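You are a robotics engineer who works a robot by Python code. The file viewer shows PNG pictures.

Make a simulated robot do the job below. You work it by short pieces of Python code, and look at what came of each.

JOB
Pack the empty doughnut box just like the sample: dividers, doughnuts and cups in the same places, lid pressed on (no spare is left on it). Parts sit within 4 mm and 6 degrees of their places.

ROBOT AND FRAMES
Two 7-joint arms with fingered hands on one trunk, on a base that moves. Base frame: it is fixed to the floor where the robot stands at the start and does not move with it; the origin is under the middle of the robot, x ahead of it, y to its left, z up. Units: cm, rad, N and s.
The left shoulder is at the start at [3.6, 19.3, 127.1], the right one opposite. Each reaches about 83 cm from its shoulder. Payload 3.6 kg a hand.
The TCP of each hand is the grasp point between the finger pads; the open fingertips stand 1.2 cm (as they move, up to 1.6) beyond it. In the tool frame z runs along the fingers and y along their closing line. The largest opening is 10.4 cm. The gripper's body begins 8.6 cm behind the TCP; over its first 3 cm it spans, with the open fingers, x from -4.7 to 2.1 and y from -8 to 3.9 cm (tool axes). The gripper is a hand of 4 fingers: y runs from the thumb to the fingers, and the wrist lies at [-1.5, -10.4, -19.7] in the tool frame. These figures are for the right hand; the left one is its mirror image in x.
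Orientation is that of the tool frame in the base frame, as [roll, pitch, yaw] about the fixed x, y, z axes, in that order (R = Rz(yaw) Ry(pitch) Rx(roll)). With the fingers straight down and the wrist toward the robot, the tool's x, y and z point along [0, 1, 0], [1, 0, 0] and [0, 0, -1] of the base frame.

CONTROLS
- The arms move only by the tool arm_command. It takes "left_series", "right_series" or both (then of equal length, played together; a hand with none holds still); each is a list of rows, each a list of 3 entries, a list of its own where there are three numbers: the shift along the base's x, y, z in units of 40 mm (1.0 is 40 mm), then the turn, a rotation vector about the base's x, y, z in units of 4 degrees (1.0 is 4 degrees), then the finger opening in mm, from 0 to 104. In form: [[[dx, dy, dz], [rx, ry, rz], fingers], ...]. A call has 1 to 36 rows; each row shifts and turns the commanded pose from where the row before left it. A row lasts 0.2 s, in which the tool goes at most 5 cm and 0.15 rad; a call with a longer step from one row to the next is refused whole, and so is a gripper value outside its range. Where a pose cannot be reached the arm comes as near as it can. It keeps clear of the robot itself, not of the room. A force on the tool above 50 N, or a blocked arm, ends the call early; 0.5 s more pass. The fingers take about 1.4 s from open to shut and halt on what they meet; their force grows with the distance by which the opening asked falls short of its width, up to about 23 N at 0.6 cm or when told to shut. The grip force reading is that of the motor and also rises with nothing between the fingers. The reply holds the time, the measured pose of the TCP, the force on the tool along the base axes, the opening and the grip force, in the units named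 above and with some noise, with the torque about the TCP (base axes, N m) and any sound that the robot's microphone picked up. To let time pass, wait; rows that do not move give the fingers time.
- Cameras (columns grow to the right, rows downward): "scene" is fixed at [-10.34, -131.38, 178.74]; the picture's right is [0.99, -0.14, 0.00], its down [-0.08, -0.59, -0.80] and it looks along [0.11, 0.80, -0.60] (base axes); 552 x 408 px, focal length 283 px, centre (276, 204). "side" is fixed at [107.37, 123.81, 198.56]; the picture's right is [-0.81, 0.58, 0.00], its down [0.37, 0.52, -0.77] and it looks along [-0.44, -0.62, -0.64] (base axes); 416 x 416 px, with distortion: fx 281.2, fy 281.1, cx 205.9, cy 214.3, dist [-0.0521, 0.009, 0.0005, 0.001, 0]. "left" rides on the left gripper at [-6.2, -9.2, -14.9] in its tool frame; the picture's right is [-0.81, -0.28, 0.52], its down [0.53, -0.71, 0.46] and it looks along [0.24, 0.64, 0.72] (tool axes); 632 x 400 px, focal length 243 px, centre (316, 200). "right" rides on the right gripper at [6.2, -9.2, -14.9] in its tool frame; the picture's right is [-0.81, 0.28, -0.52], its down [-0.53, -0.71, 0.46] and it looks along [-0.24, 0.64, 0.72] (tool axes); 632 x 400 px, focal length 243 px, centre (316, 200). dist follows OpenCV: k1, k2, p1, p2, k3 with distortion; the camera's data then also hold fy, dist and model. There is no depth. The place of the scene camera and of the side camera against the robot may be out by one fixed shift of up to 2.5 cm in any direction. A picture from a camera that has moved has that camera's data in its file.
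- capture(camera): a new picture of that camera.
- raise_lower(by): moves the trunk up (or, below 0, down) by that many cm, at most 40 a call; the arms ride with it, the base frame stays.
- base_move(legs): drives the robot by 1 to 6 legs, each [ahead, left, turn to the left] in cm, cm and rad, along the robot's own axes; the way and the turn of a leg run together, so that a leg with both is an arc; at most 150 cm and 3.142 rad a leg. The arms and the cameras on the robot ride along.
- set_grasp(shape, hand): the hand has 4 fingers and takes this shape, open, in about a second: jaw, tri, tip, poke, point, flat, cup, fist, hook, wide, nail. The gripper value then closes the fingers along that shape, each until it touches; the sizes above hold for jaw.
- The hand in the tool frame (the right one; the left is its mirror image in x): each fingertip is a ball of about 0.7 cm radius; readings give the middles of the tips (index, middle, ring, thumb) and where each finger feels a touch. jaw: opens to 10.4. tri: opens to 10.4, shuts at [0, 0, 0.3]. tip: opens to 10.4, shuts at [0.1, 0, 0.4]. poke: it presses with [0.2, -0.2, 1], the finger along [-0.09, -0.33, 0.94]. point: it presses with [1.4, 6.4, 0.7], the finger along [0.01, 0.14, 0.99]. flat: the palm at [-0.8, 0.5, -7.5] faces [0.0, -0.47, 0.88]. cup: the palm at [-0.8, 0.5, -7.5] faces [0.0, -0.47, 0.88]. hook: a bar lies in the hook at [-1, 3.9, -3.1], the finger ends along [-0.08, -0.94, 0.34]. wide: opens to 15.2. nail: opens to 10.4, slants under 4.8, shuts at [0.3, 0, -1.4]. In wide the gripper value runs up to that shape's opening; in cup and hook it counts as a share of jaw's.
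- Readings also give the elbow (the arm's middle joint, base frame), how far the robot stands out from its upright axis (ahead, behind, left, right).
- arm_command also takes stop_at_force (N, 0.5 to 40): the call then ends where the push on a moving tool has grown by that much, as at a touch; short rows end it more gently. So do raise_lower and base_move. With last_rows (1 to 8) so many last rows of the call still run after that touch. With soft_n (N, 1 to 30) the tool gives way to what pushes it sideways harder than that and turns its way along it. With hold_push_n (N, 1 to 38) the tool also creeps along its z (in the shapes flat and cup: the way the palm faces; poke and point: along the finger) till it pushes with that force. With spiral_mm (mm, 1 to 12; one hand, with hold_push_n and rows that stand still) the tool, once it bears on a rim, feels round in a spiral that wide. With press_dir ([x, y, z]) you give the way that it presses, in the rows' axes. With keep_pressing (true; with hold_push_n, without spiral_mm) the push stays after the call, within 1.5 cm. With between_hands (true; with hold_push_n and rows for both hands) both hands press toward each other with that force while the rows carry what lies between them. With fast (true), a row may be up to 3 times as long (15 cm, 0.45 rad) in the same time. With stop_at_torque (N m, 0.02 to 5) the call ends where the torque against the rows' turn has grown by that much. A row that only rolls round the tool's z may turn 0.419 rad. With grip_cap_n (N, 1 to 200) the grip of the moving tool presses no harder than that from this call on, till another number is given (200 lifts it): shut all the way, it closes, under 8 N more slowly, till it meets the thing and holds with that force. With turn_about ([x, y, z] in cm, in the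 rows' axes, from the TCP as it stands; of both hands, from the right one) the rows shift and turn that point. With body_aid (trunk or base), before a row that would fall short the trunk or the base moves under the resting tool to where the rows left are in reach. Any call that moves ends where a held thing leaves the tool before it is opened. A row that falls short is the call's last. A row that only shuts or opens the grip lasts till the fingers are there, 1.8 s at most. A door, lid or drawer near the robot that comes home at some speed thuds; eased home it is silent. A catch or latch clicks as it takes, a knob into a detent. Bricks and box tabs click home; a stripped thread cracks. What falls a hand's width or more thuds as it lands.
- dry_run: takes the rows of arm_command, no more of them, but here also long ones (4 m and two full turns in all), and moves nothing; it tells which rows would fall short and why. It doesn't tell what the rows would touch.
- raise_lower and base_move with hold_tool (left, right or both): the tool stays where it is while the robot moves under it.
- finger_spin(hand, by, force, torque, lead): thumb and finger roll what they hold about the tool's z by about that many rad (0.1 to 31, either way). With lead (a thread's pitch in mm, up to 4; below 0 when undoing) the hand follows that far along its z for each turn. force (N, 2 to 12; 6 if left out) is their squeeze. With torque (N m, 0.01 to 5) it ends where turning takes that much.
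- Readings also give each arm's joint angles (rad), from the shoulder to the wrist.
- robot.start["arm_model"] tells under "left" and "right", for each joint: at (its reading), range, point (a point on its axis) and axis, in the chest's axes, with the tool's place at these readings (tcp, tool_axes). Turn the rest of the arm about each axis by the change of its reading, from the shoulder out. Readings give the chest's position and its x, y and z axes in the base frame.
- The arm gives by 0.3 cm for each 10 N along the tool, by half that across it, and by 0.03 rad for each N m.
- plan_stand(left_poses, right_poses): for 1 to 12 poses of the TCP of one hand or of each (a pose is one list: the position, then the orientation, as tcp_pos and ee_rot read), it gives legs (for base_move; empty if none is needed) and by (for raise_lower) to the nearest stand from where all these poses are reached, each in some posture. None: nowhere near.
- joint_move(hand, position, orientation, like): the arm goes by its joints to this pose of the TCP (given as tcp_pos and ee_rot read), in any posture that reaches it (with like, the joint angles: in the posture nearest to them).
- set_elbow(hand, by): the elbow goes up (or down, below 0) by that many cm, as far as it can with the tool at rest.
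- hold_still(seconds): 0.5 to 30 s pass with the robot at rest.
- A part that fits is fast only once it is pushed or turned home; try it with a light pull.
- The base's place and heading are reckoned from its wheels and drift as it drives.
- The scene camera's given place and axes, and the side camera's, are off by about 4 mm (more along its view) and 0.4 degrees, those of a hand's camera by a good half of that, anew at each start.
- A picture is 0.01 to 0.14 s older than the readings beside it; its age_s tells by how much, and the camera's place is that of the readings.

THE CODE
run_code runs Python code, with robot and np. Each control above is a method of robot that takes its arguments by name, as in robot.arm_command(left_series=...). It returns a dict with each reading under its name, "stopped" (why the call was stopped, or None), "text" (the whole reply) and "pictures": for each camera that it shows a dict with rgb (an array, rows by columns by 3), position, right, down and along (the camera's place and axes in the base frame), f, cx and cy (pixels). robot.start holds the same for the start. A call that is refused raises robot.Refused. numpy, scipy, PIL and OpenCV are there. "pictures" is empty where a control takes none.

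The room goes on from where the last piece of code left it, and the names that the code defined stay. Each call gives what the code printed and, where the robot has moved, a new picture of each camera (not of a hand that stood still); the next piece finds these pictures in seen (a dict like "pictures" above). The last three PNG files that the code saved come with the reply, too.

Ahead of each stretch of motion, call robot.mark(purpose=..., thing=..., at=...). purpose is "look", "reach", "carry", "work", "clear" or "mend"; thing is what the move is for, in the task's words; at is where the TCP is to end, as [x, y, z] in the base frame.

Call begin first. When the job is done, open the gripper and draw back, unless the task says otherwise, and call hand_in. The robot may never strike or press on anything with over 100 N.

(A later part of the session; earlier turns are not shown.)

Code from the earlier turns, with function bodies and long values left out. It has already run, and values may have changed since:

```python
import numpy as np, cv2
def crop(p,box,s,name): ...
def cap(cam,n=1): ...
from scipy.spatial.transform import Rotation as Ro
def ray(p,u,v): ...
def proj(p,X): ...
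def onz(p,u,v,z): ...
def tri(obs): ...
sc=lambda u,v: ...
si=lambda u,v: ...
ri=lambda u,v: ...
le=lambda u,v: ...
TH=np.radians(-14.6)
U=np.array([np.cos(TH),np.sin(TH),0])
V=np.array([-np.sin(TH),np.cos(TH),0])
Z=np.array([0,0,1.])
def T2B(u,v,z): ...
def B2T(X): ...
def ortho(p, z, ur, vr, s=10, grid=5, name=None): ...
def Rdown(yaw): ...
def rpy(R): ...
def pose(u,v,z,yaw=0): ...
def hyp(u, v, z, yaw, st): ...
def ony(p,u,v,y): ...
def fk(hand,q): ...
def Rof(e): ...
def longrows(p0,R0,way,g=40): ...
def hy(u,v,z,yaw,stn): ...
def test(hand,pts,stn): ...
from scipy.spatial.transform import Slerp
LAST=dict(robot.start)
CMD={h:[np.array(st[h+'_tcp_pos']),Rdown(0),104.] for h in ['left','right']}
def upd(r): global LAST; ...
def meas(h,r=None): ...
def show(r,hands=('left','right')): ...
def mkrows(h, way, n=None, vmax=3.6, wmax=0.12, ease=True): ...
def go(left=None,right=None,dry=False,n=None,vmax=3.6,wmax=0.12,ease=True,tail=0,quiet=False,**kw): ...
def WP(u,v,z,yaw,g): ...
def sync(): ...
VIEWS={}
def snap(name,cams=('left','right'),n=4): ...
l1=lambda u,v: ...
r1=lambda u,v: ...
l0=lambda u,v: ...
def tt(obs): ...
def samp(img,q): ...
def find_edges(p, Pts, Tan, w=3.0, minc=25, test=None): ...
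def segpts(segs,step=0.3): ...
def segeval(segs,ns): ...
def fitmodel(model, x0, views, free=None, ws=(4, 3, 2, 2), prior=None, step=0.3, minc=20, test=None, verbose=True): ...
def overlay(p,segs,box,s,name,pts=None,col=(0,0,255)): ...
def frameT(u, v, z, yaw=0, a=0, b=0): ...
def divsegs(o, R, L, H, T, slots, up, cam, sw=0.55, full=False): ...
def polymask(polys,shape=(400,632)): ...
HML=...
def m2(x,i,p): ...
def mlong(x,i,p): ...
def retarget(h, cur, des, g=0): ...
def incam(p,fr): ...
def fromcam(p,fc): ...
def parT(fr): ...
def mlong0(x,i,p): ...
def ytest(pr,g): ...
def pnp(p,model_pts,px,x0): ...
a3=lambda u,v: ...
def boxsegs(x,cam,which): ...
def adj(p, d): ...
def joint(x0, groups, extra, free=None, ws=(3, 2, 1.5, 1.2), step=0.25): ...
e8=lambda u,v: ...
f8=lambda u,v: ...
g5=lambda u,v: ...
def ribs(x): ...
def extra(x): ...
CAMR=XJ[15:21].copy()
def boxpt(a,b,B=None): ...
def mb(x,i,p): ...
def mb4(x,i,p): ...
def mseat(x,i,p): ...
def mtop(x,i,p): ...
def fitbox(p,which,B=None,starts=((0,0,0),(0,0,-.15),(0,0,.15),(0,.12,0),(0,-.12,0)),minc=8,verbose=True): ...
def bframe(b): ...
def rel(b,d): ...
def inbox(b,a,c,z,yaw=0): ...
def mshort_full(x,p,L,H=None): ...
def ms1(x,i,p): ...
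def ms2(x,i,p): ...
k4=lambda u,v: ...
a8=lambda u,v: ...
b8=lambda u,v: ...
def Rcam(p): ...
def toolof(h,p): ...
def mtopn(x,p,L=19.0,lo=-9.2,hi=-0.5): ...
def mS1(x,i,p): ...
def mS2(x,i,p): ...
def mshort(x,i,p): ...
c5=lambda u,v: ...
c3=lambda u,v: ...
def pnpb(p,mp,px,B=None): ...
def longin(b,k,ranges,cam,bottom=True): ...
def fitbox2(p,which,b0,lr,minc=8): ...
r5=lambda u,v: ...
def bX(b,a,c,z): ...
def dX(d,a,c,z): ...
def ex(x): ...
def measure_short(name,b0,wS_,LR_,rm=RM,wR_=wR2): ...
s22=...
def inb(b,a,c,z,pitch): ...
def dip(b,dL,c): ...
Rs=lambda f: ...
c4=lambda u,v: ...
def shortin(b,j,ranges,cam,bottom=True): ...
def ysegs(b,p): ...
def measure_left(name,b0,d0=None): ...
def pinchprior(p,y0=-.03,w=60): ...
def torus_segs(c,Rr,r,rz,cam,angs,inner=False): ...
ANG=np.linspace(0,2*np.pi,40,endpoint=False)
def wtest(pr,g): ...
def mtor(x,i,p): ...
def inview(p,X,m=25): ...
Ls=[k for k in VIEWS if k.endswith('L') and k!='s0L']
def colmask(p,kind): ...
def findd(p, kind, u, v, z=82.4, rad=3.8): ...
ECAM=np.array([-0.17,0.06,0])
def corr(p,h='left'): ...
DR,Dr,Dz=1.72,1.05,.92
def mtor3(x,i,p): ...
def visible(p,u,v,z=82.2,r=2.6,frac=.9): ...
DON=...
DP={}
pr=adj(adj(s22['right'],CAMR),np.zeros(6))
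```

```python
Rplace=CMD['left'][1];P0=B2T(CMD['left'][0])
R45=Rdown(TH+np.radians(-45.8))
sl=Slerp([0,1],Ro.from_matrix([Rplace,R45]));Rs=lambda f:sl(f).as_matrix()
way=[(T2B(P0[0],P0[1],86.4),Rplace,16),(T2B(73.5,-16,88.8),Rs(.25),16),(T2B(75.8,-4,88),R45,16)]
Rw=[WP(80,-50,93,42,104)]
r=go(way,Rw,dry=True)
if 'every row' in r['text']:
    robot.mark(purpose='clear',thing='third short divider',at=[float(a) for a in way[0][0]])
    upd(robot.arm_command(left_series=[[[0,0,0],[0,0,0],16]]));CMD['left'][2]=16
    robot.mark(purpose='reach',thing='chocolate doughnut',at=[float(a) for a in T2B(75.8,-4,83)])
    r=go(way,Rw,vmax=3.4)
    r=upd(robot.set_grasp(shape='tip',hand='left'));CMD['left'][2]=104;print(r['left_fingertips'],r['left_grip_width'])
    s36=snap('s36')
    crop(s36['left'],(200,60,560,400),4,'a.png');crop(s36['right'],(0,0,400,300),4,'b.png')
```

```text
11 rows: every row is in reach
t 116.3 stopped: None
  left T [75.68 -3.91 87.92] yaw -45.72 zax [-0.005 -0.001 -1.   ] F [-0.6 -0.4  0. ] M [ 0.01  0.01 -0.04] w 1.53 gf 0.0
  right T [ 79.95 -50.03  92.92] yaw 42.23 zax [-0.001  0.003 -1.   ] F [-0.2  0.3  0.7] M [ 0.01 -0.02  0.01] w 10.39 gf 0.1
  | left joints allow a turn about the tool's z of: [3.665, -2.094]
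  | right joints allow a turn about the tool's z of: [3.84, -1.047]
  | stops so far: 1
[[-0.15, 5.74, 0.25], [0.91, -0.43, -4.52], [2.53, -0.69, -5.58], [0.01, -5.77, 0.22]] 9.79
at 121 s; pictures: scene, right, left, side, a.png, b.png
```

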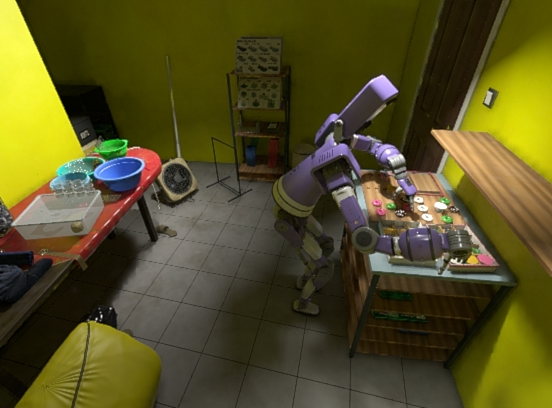

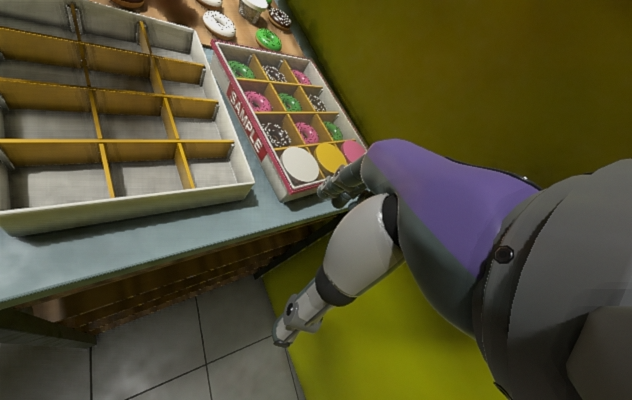

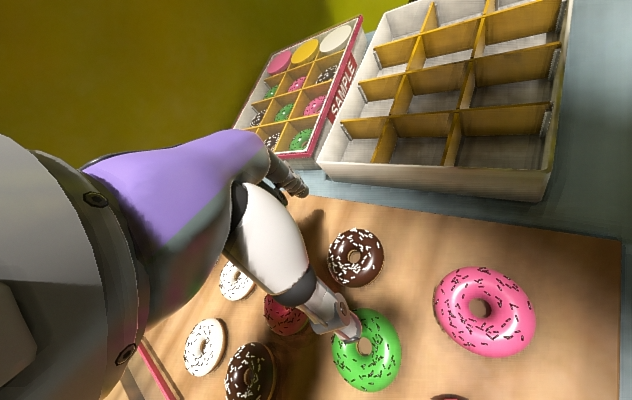

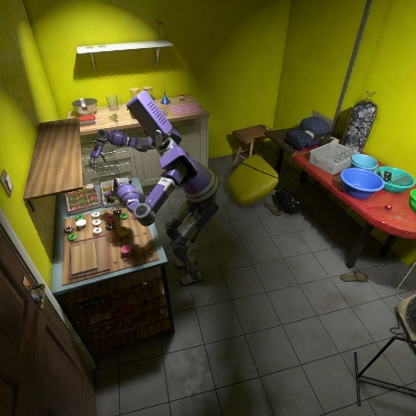

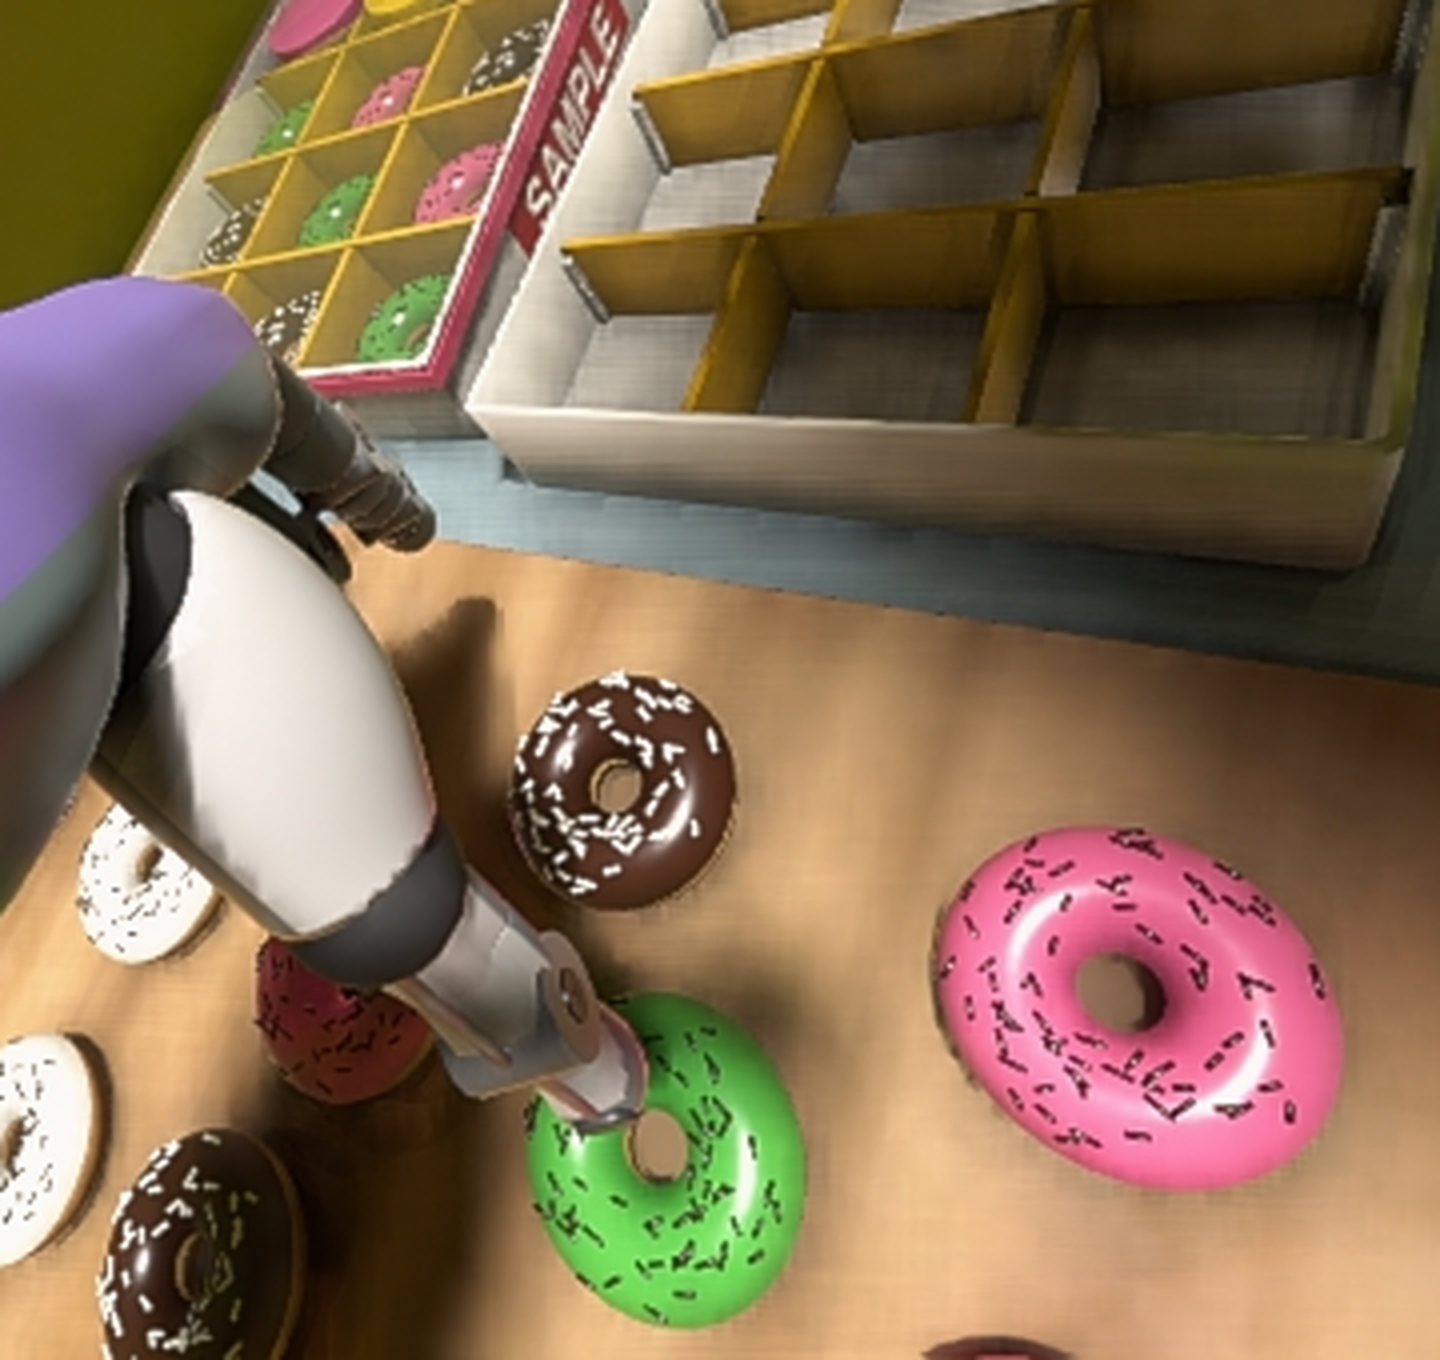

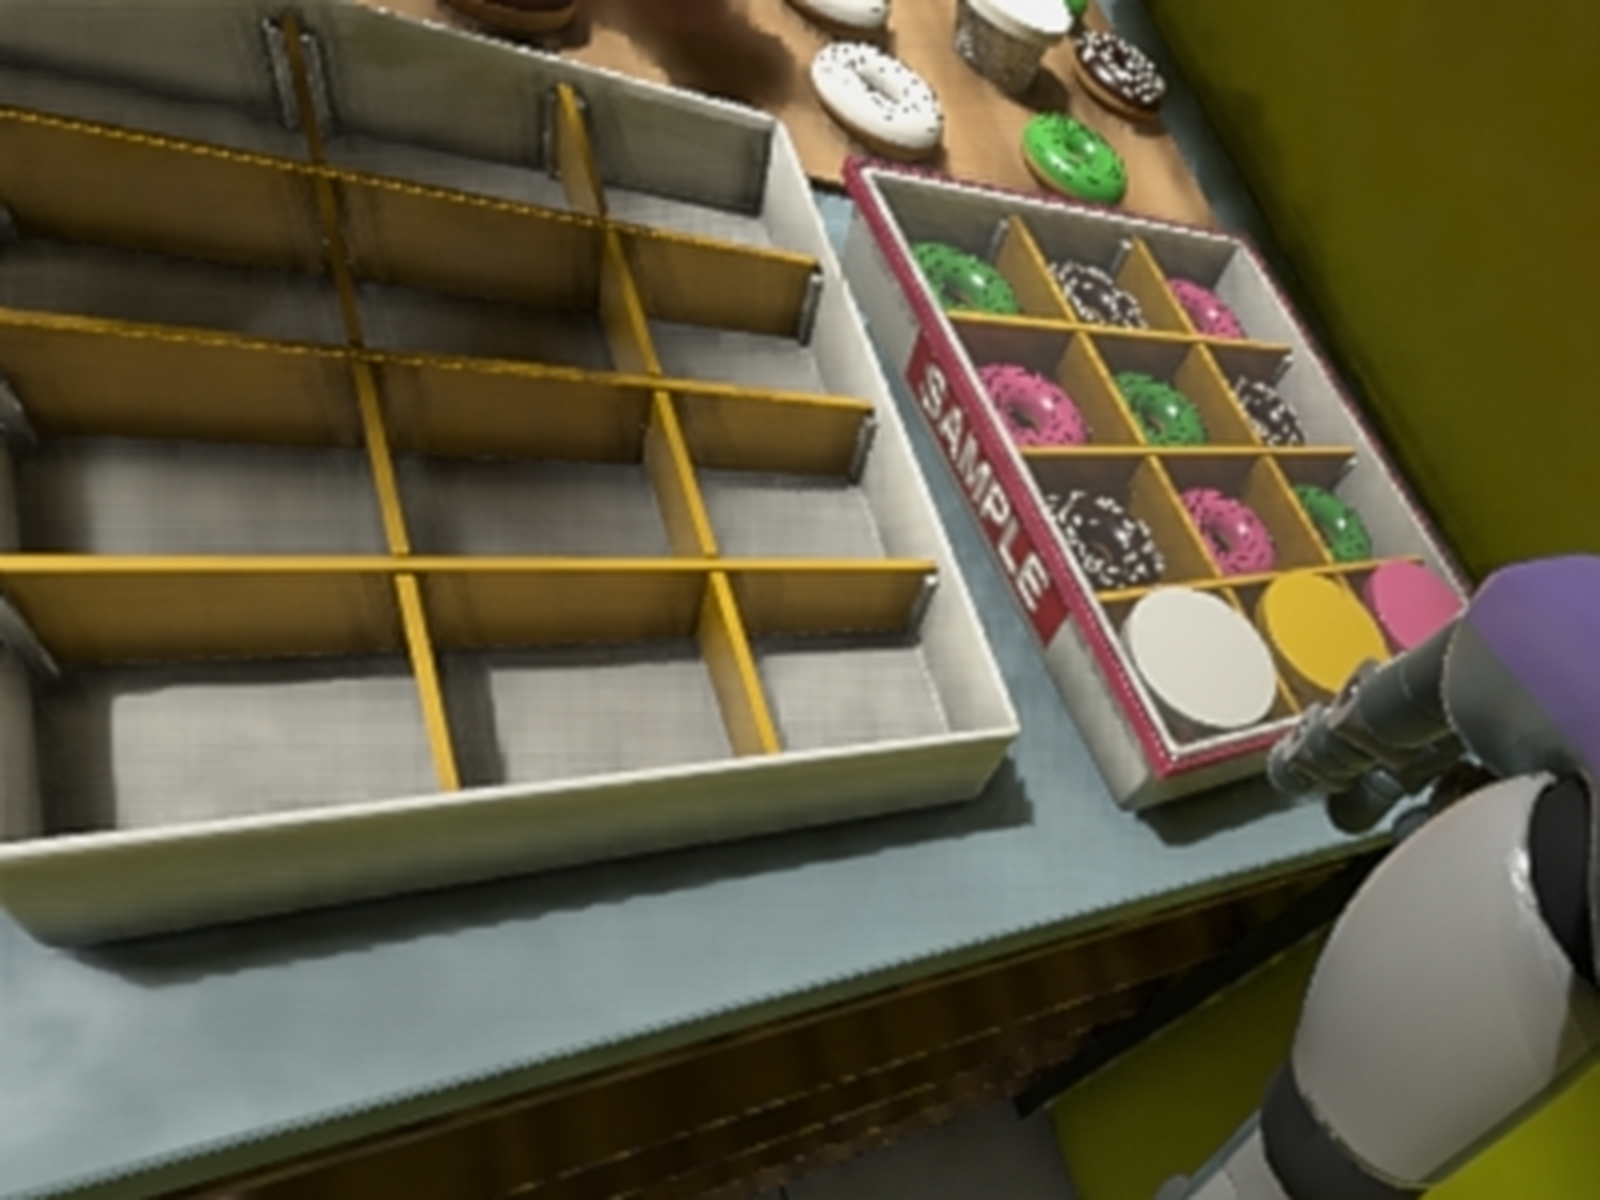

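```python
pL=corr(s36['left'])
HMT=polymask([[(0,125),(260,125),(275,145),(312,185),(305,200),(290,200),(312,265),(345,290),(365,330),(358,346),(315,338),(270,300),(225,255),(205,280),(150,330),(120,400),(0,400)]])
pL['mask']=HMT
def mtorh(x,i,p,dims=None):
    d=dims or x[3:6]
    return torus_segs(T2B(*x[:3]),*d,p['position'],ANG)+torus_segs(T2B(*x[:3]),*d,p['position'],ANG[::2],True)
k4=lambda u,v:(200+u/4,60+v/4)
for nm,a in dict(c1=(617,787),p1=(1120,993),g1=(657,1148),w2=(147,866),c2=(195,1272)).items():
    c0=B2T(onz(pL,*k4(*a),82.2));
    x=fitmodel(mtorh,[c0[0],c0[1],82.2,DR,Dr,Dz],[pL],free=[0,1,3,4],ws=(2,1.5,1.2),step=.2,minc=15);print(nm,c0.round(2),x.round(3));DP[nm]=x[:2]
overlay(pL,sum([mtorh(np.r_[DP[n],82.2,DR,Dr,Dz],0,pL) for n in['c1','p1','g1','w2','c2']],[]),(200,200,560,400),4,'a.png')
t,R=toolof('left',s36['left']);print(B2T(t))
```

```text
n 117 med|r| 0.309 inl 0.74 sd [0.007 0.009 0.005 0.006]
c1 [75.66 -4.65 82.2 ] [75.675 -4.617 82.2    1.711  1.027  0.92 ]
n 118 med|r| 0.183 inl 0.89 sd [0.004 0.004 0.003 0.003]
p1 [65.66 -3.77 82.2 ] [65.658 -3.763 82.2    1.711  1.066  0.92 ]
n 91 med|r| 0.099 inl 0.99 sd [0.006 0.004 0.004 0.003]
g1 [72.39  1.81 82.2 ] [72.366  1.791 82.2    1.701  1.071  0.92 ]
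n 88 med|r| 0.217 inl 0.74 sd [0.014 0.012 0.009 0.01 ]
w2 [89.7   1.75 82.2 ] [89.538  1.769 82.2    1.618  1.     0.92 ]
n 80 med|r| 0.365 inl 0.72 sd [0.01  0.015 0.007 0.013]
c2 [81.91  8.96 82.2 ] [81.853  8.83  82.2    1.697  0.845  0.92 ]
[75.64758071 -3.91762548 88.01722029]
at 121 s; pictures: a.png
```

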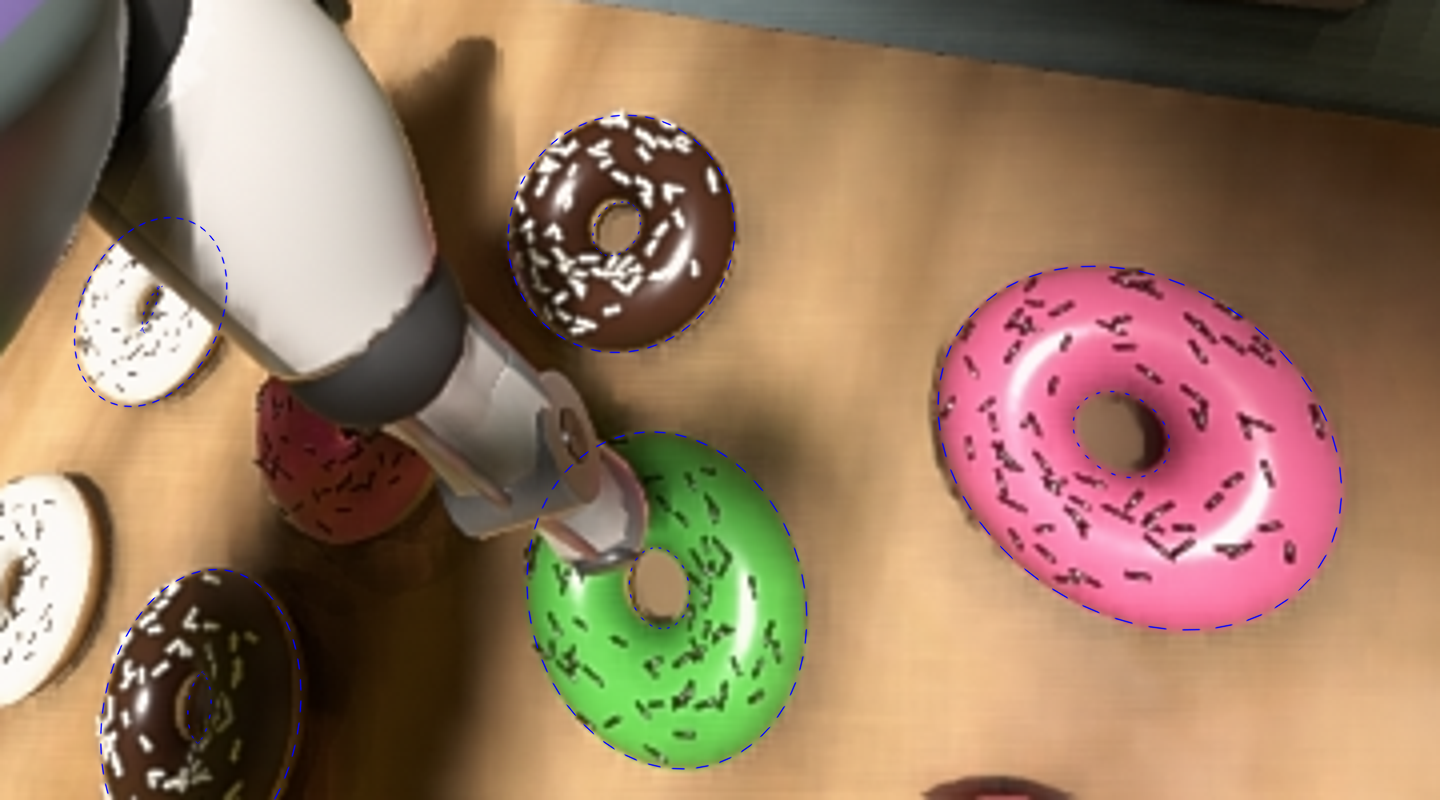

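```python
DP['p3']=np.array([80.9,2.0]);DP['c2']=np.array([81.9,8.9])
def RY(y): return Rdown(TH+np.radians(y))
u,v=DP['c1']
r=go([(T2B(u,v,85.3),RY(-30),72),(T2B(u,v,82.95),RY(-30),66)],n=7,quiet=True)
print(r['left_fingertips'],r['left_grip_width'])
s37=snap('s37',('left',))
r=upd(robot.arm_command(left_series=[[[0,0,0],[0,0,0],0]],grip_cap_n=4));CMD['left'][2]=0;show(r,['left']);print(r['left_fingertips'])
s38=snap('s38',('left',))
crop(s37['left'],(220,120,440,340),5,'a.png');crop(s38['left'],(220,120,440,340),5,'b.png')
```

```text
[[0.05, 3.91, 0.39], [0.89, -0.42, -4.83], [2.53, -0.69, -5.58], [-0.05, -3.59, 0.35]] 6.14
t 130.0 stopped: None
  left T [76.15 -4.71 83.82] yaw -30.14 zax [ 0.028 -0.015 -1.   ] F [ 2.2 -2.3 13.5] M [-0.25 -0.58 -0.07] w 2.9 gf 3.6
  | left_touch: [[0.58, 4.13, 1.06], -, -, -]
  | left joints allow a turn about the tool's z of: [3.84, -0.873]
  | stops so far: 1
[[0.12, 3.8, 0.43], [0.91, -0.25, -5.51], [2.53, -0.67, -6.19], [-0.1, -0.18, 0.1]]
at 132 s; pictures: scene, left, side, a.png, b.png
```

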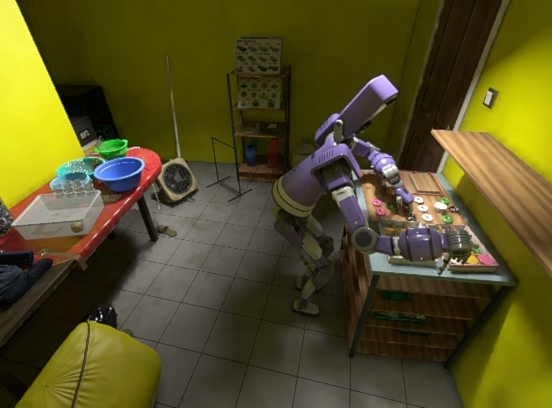

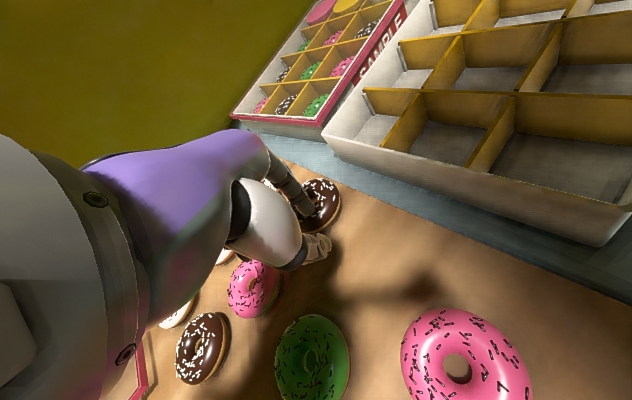

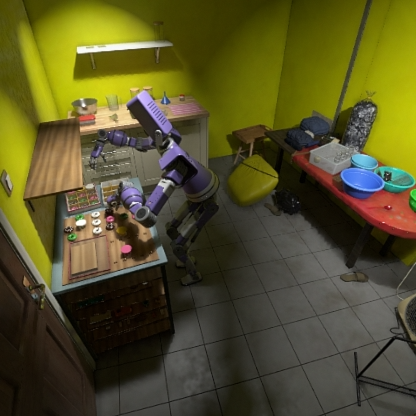

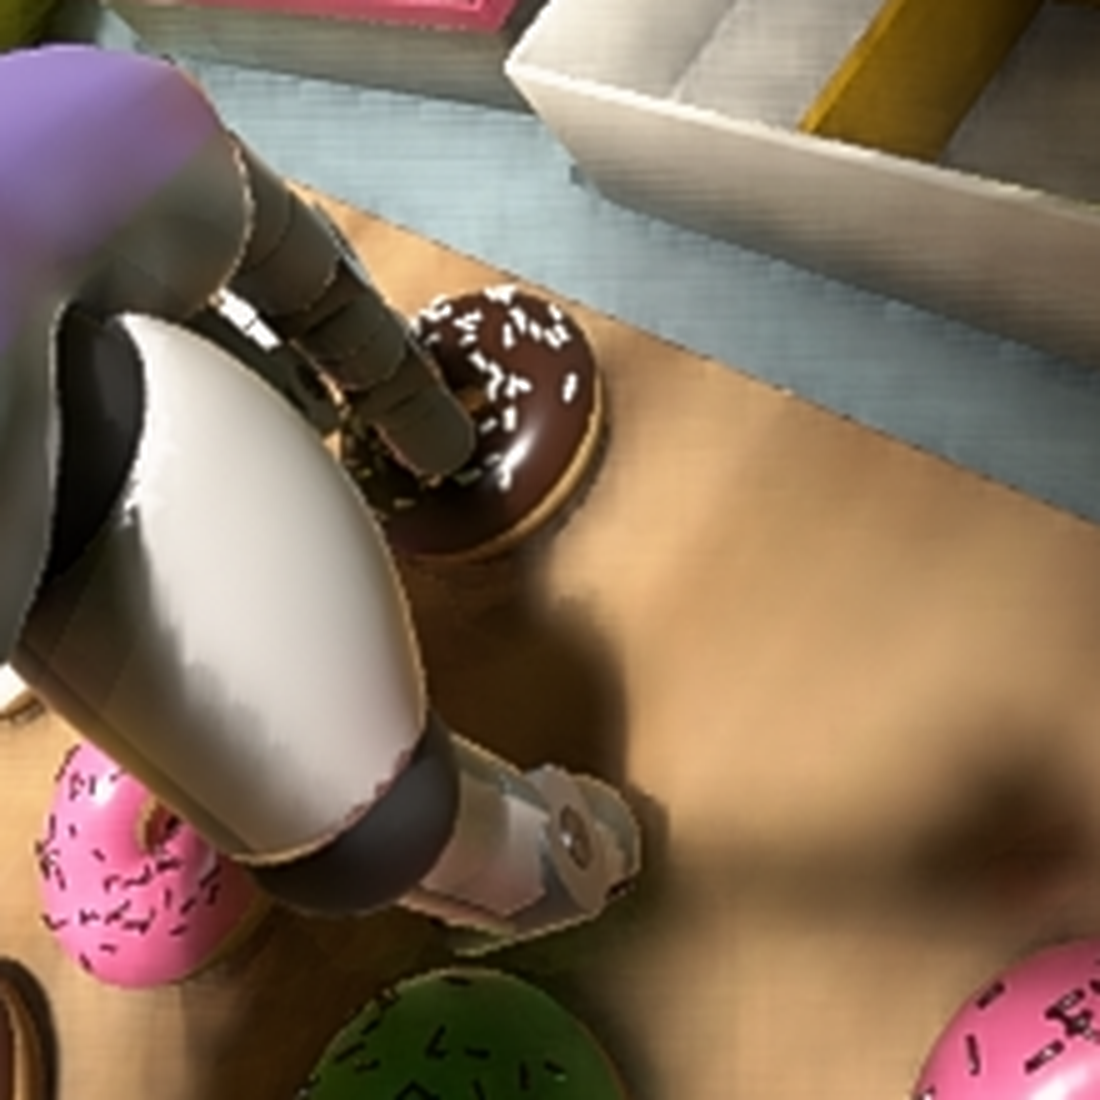

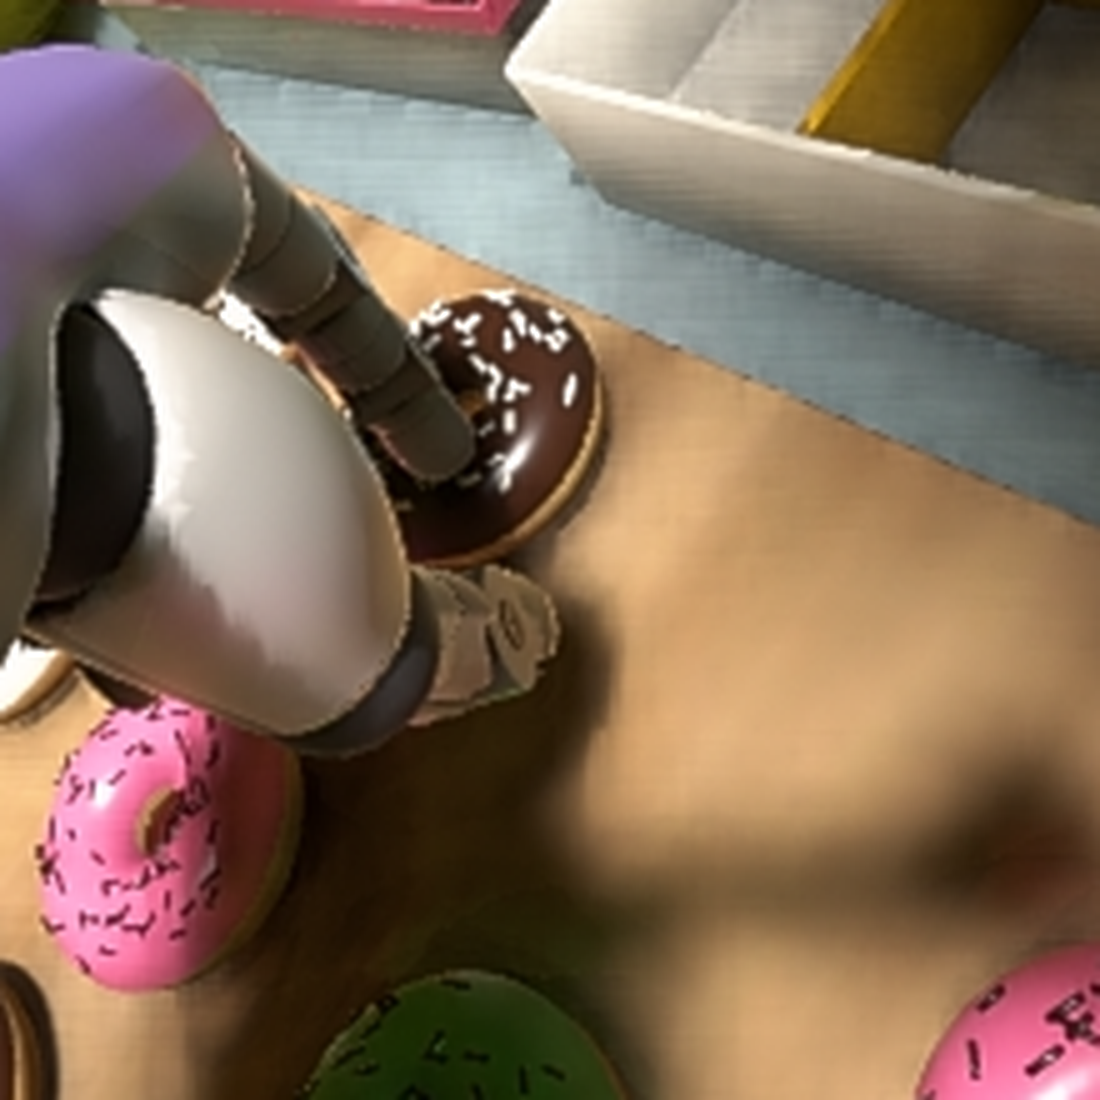

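```python
print(LAST['text'])
p=corr(s37['left']);k5=lambda u,v:(220+u/5,120+v/5)
print('tcp s37',B2T(s37['left']['tcp'][0]),B2T(toolof('left',s37['left'])[0]),s37['left']['q'],s36['left']['q'])
for nm,a in dict(c1=k5(470,415),p3=k5(165,822),p1=(457,368),g1=(313,360),c2=(201,348)).items():
    print(nm,B2T(onz(p,*a,82.2)).round(2))
s38r=snap('s38',('right','scene','side'))
crop(s38r['scene'],(350,160,480,270),8,'a.png');crop(s38r['right'],(60,0,320,100),5,'b.png')
```

```text
time: 130.0
left_tcp_pos: [72.5, -23.75, 83.82]
left_ee_rot: [3.11, -0.001, 0.79]
left_wrist_force: [1.5, -2.8, 13.5]
left_mean force: [-0.44, -0.57, 14.8]
left_moment: [-0.39, -0.5, -0.07]
left_grip_width: 2.9
left_finger_force: 3.6
left_shape: tip
left_fingertips: [[0.12, 3.8, 0.43], [0.91, -0.25, -5.51], [2.53, -0.67, -6.19], [-0.1, -0.18, 0.1]]
left_touch: [[0.58, 4.13, 1.06], -, -, -]
left_joint angles: [1.422, 0.67, -1.314, 2.166, 0.51, -1.304, 0.977]
left_elbow: [67.27, 13.81, 101.03]
right_tcp_pos: [64.8, -68.63, 92.91]
right_ee_rot: [3.139, -0.003, 2.053]
right_wrist_force: [0.2, 0.2, 0.4]
right_mean force: [-0.05, 0.02, 0.12]
right_moment: [0.02, 0.0, -0.02]
right_grip_width: 10.39
right_finger_force: 0.1
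right_shape: jaw
right_fingertips: [[0.64, 5.75, 0.25], [-1.03, 6.01, 0.4], [-2.78, 5.9, 0.0], [0.07, -5.91, 0.19]]
right_joint angles: [1.105, 0.963, -0.079, 1.346, 1.415, -1.571, -0.85]
right_elbow: [33.34, -60.28, 103.0]
left joints allow a turn about the tool's z of: [3.84, -0.873]
trunk travel left (down, up): [-39.5, 14.2]
robot x, y, heading: [28.89, -11.31, -0.326]
stands out: [59.8, 26.0, 43.2, 58.4]
chest position: [33.83, -13.26, 117.14]
chest axes: [[0.8313, -0.2802, -0.4801], [0.3195, 0.9476, 0.0002], [0.4549, -0.1536, 0.8772]]
stops so far: 1
tcp s37 [76.09425028 -4.66976164 83.82      ] [75.9300316  -4.79615354 83.79002174] [1.422, 0.67, -1.314, 2.166, 0.513, -1.307, 0.979] [1.536, 0.75, -1.257, 2.178, 0.843, -1.201, 0.649]
c1 [80.56 -7.53 82.2 ]
p3 [80.98  1.76 82.2 ]
p1 [65.67 -3.72 82.2 ]
g1 [72.26  1.71 82.2 ]
c2 [81.74  8.95 82.2 ]
at 140 s; pictures: a.png, b.png
```

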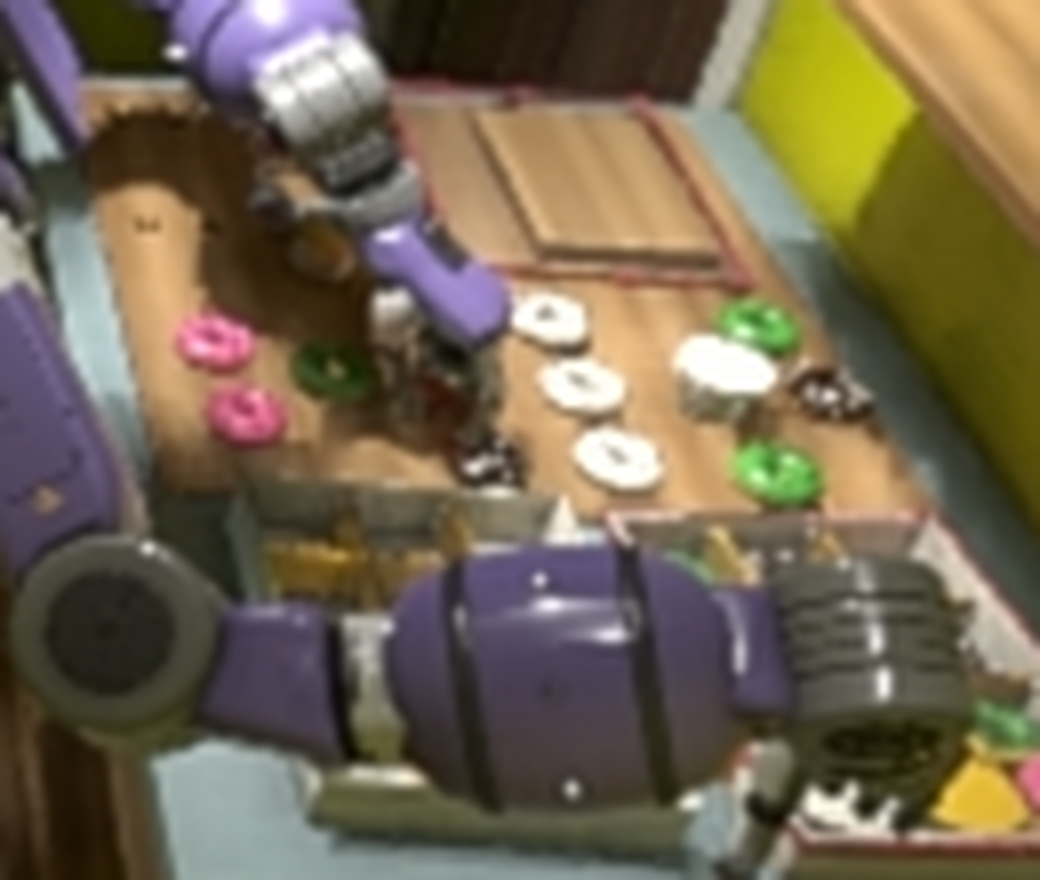

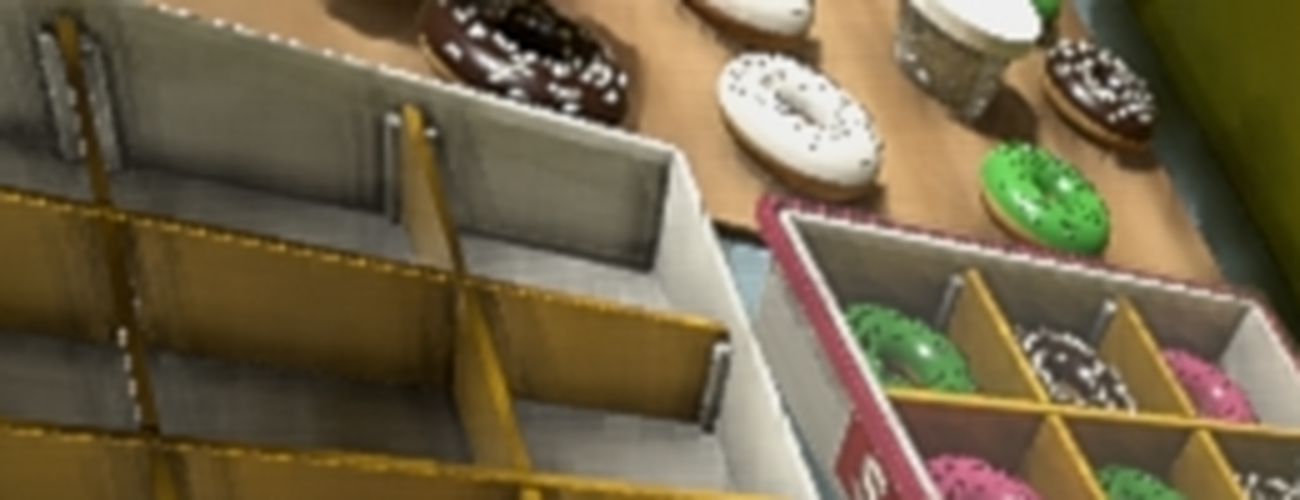

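```python
save=[a.copy() if hasattr(a,'copy') else a for a in CMD['left']]
CMD['left']=[T2B(75.8,-4,88),R45,104]
u,v=DP['c1']
for row in mkrows('left',[(T2B(u,v,85.3),RY(-30),72),(T2B(u,v,82.95),RY(-30),66)],7): print(B2T(np.array(row[0])*4).round(2),(np.array(row[1])*4).round(2),round(row[2],1))
CMD['left']=save;print(B2T(save[0]))
crop(s37['left'],(0,0,632,400),2,'a.png')
```

```text
[-0.02 -0.11 -0.04] [0.   0.   1.68] 100.6
[-0.04 -0.22 -0.35] [0.   0.   3.72] 93.1
[-0.03 -0.16 -0.64] [0.   0.   3.72] 85.5
[-0.02 -0.1  -0.87] [0.   0.   3.72] 78.0
[-0.01 -0.03 -1.07] [0.   0.   2.96] 71.0
[ 0.   0.  -1.4] [0. 0. 0.] 67.5
[ 0.    0.   -0.68] [0. 0. 0.] 66.0
[75.67522765 -4.61731747 82.95      ]
at 140 s; pictures: a.png
```

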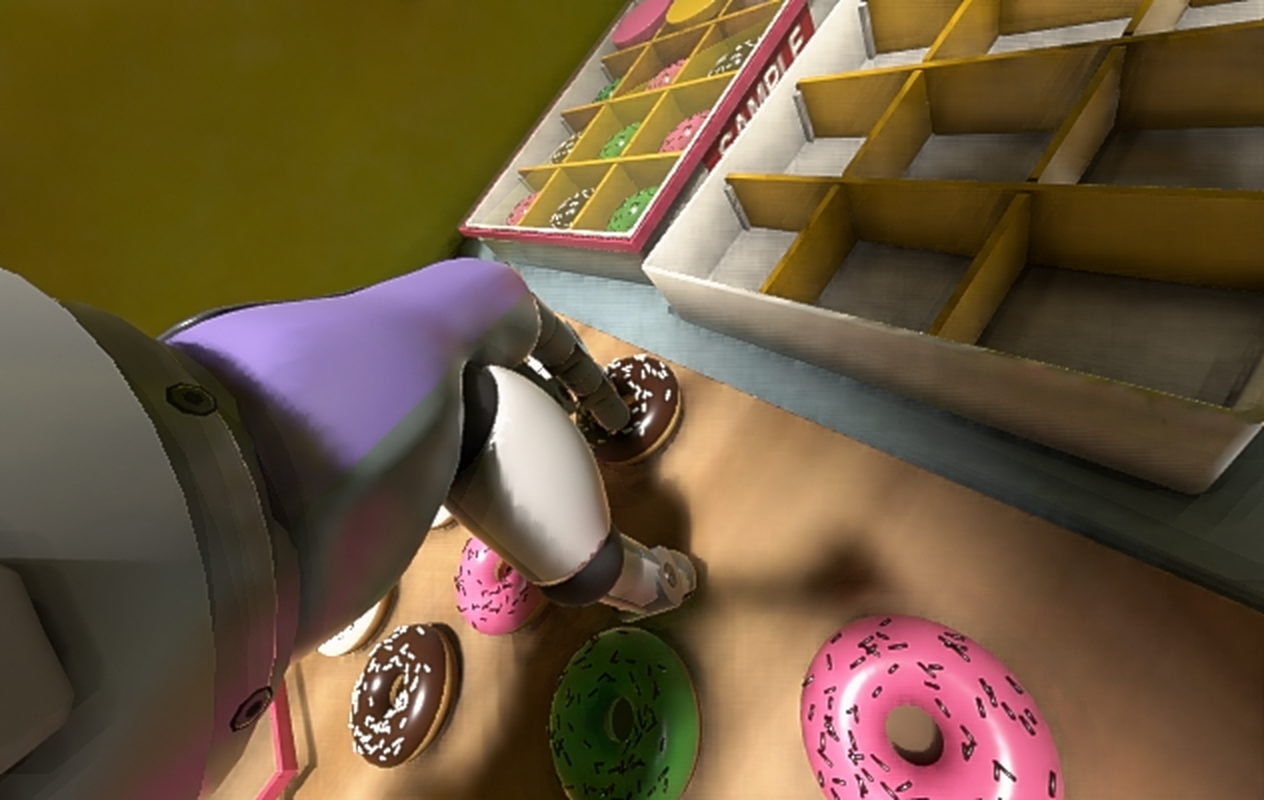

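```python
robot.mark(purpose='mend',thing='chocolate doughnut',at=[float(a) for a in T2B(80.5,-7.5,83)])
CMD['left'][2]=66
c=CMD['left']
r=go([(c[0]+3.0*Z,RY(-30),70),(T2B(80.5,-7.5,86.5),RY(-40),76)],n=7,tail=1);print(r['left_fingertips'])
s39=snap('s39',('left',),n=1);pL=corr(s39['left']);pL['mask']=HMT
crop(pL,(220,120,440,340),5,'a.png')
```

```text
t 141.8 stopped: None
  left T [80.54 -7.46 86.62] yaw -40.05 zax [-0.005  0.001 -1.   ] F [-0.7  0.   0.6] M [-0.01  0.02  0.01] w 7.64 gf 0.1
  | left joints allow a turn about the tool's z of: [3.316, -2.443]
  | stops so far: 1
[[-0.05, 4.56, 0.45], [0.95, -0.35, -4.62], [2.53, -0.68, -5.59], [0.01, -4.56, 0.25]]
at 142 s; pictures: scene, left, side, a.png
```

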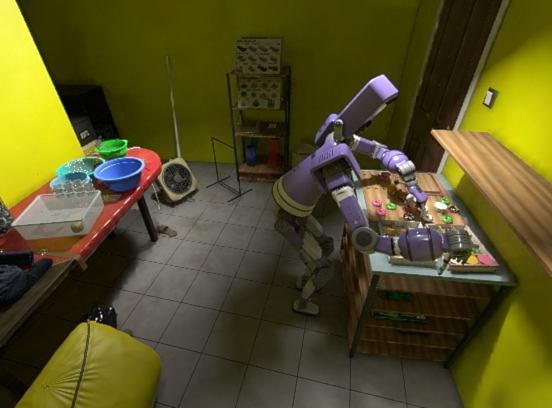

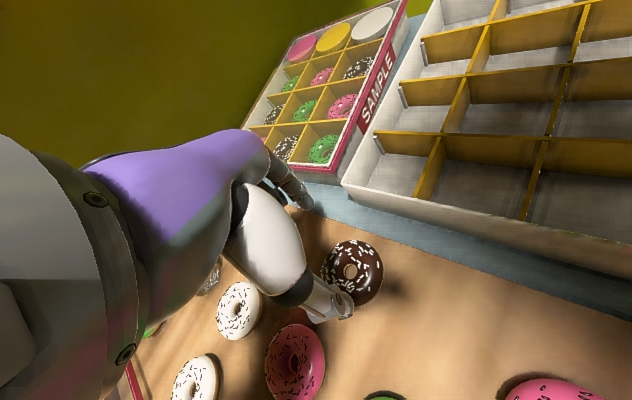

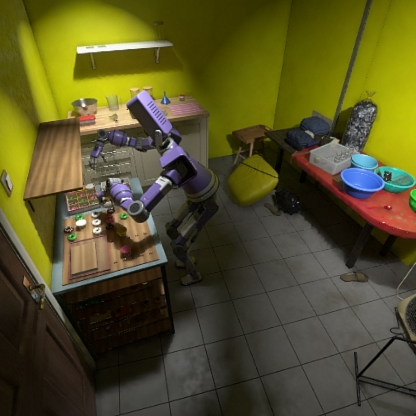

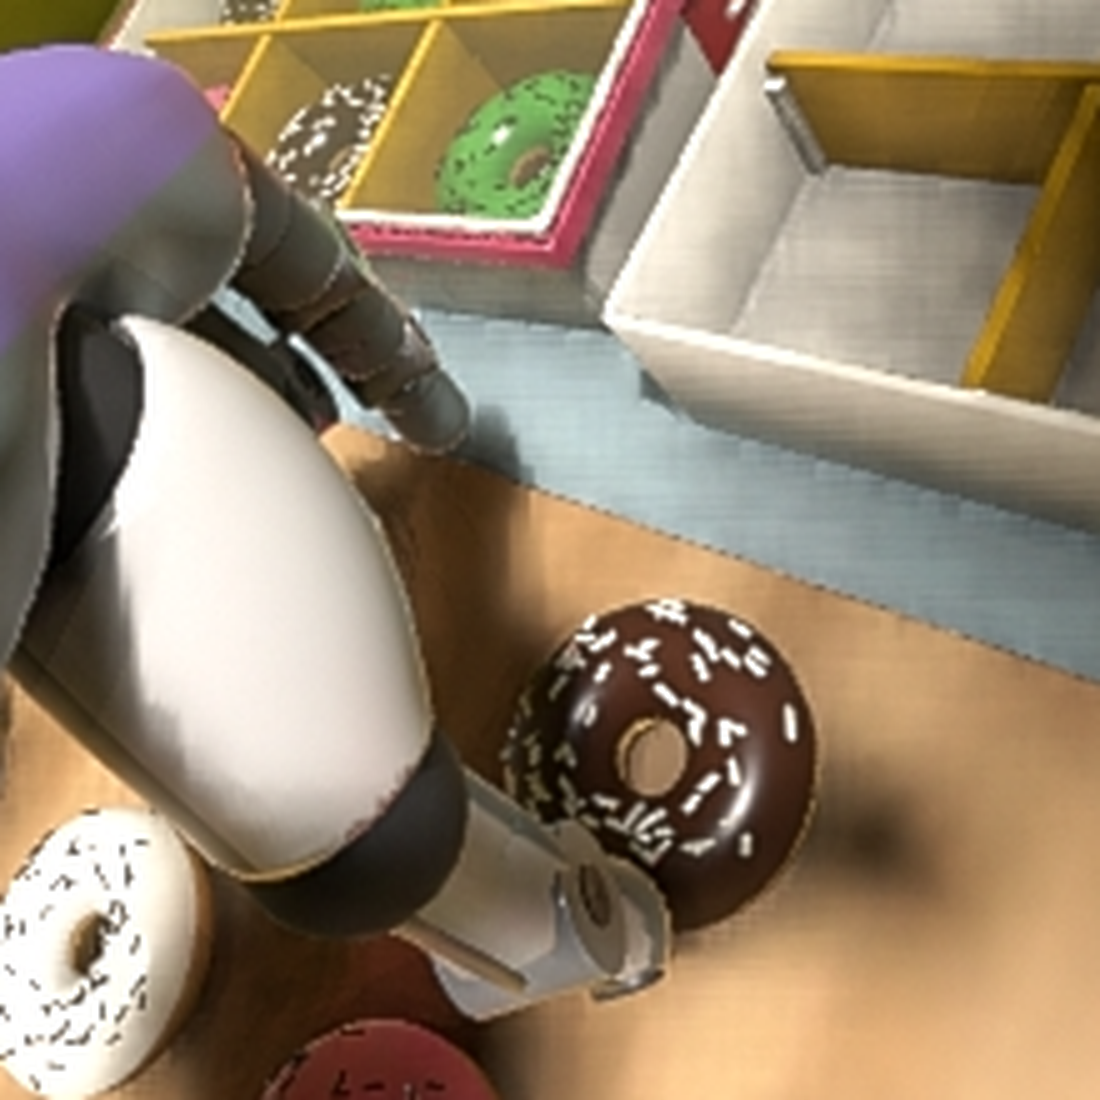

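```python
def locd(p,px,z=82.2,mask=None):
    c0=B2T(onz(p,*px,z))
    x=fitmodel(mtorh,[c0[0],c0[1],z,DR,Dr,Dz],[p],free=[0,1],ws=(2,1.5,1.2),step=.2,minc=15);print(c0.round(2),x[:2].round(3));return x[:2]
u,v=locd(pL,k5(653,757));t,R=toolof('left',s39['left']);print(B2T(t).round(2))
off=CMD['left'][0]-t
r=go([(T2B(u,v,85)+off*[1,1,0],RY(-40),76),(T2B(u,v,82.95)+off*[1,1,0],RY(-40),76)],n=7,ease=False,stop_at_force=2.5);print(r['left_fingertips'])
s40=snap('s40',('left',),n=1);crop(s40['left'],(220,120,440,340),5,'a.png')
```

```text
n 98 med|r| 0.237 inl 0.94 sd [0.007 0.008]
[79.62 -6.76 82.2 ] [79.592 -6.748]
[80.5  -7.47 86.61]
t 143.9 stopped: None
  left T [79.57 -6.52 82.86] yaw -39.88 zax [-0.003  0.002 -1.   ] F [-0.3  0.9  1. ] M [ 0.01 -0.02 -0.02] w 7.65 gf 0.1
  | left joints allow a turn about the tool's z of: [3.316, -1.222]
  | stops so far: 1
[[-0.05, 4.56, 0.45], [0.95, -0.35, -4.62], [2.53, -0.68, -5.59], [0.01, -4.56, 0.25]]
at 144 s; pictures: scene, left, side, a.png
```

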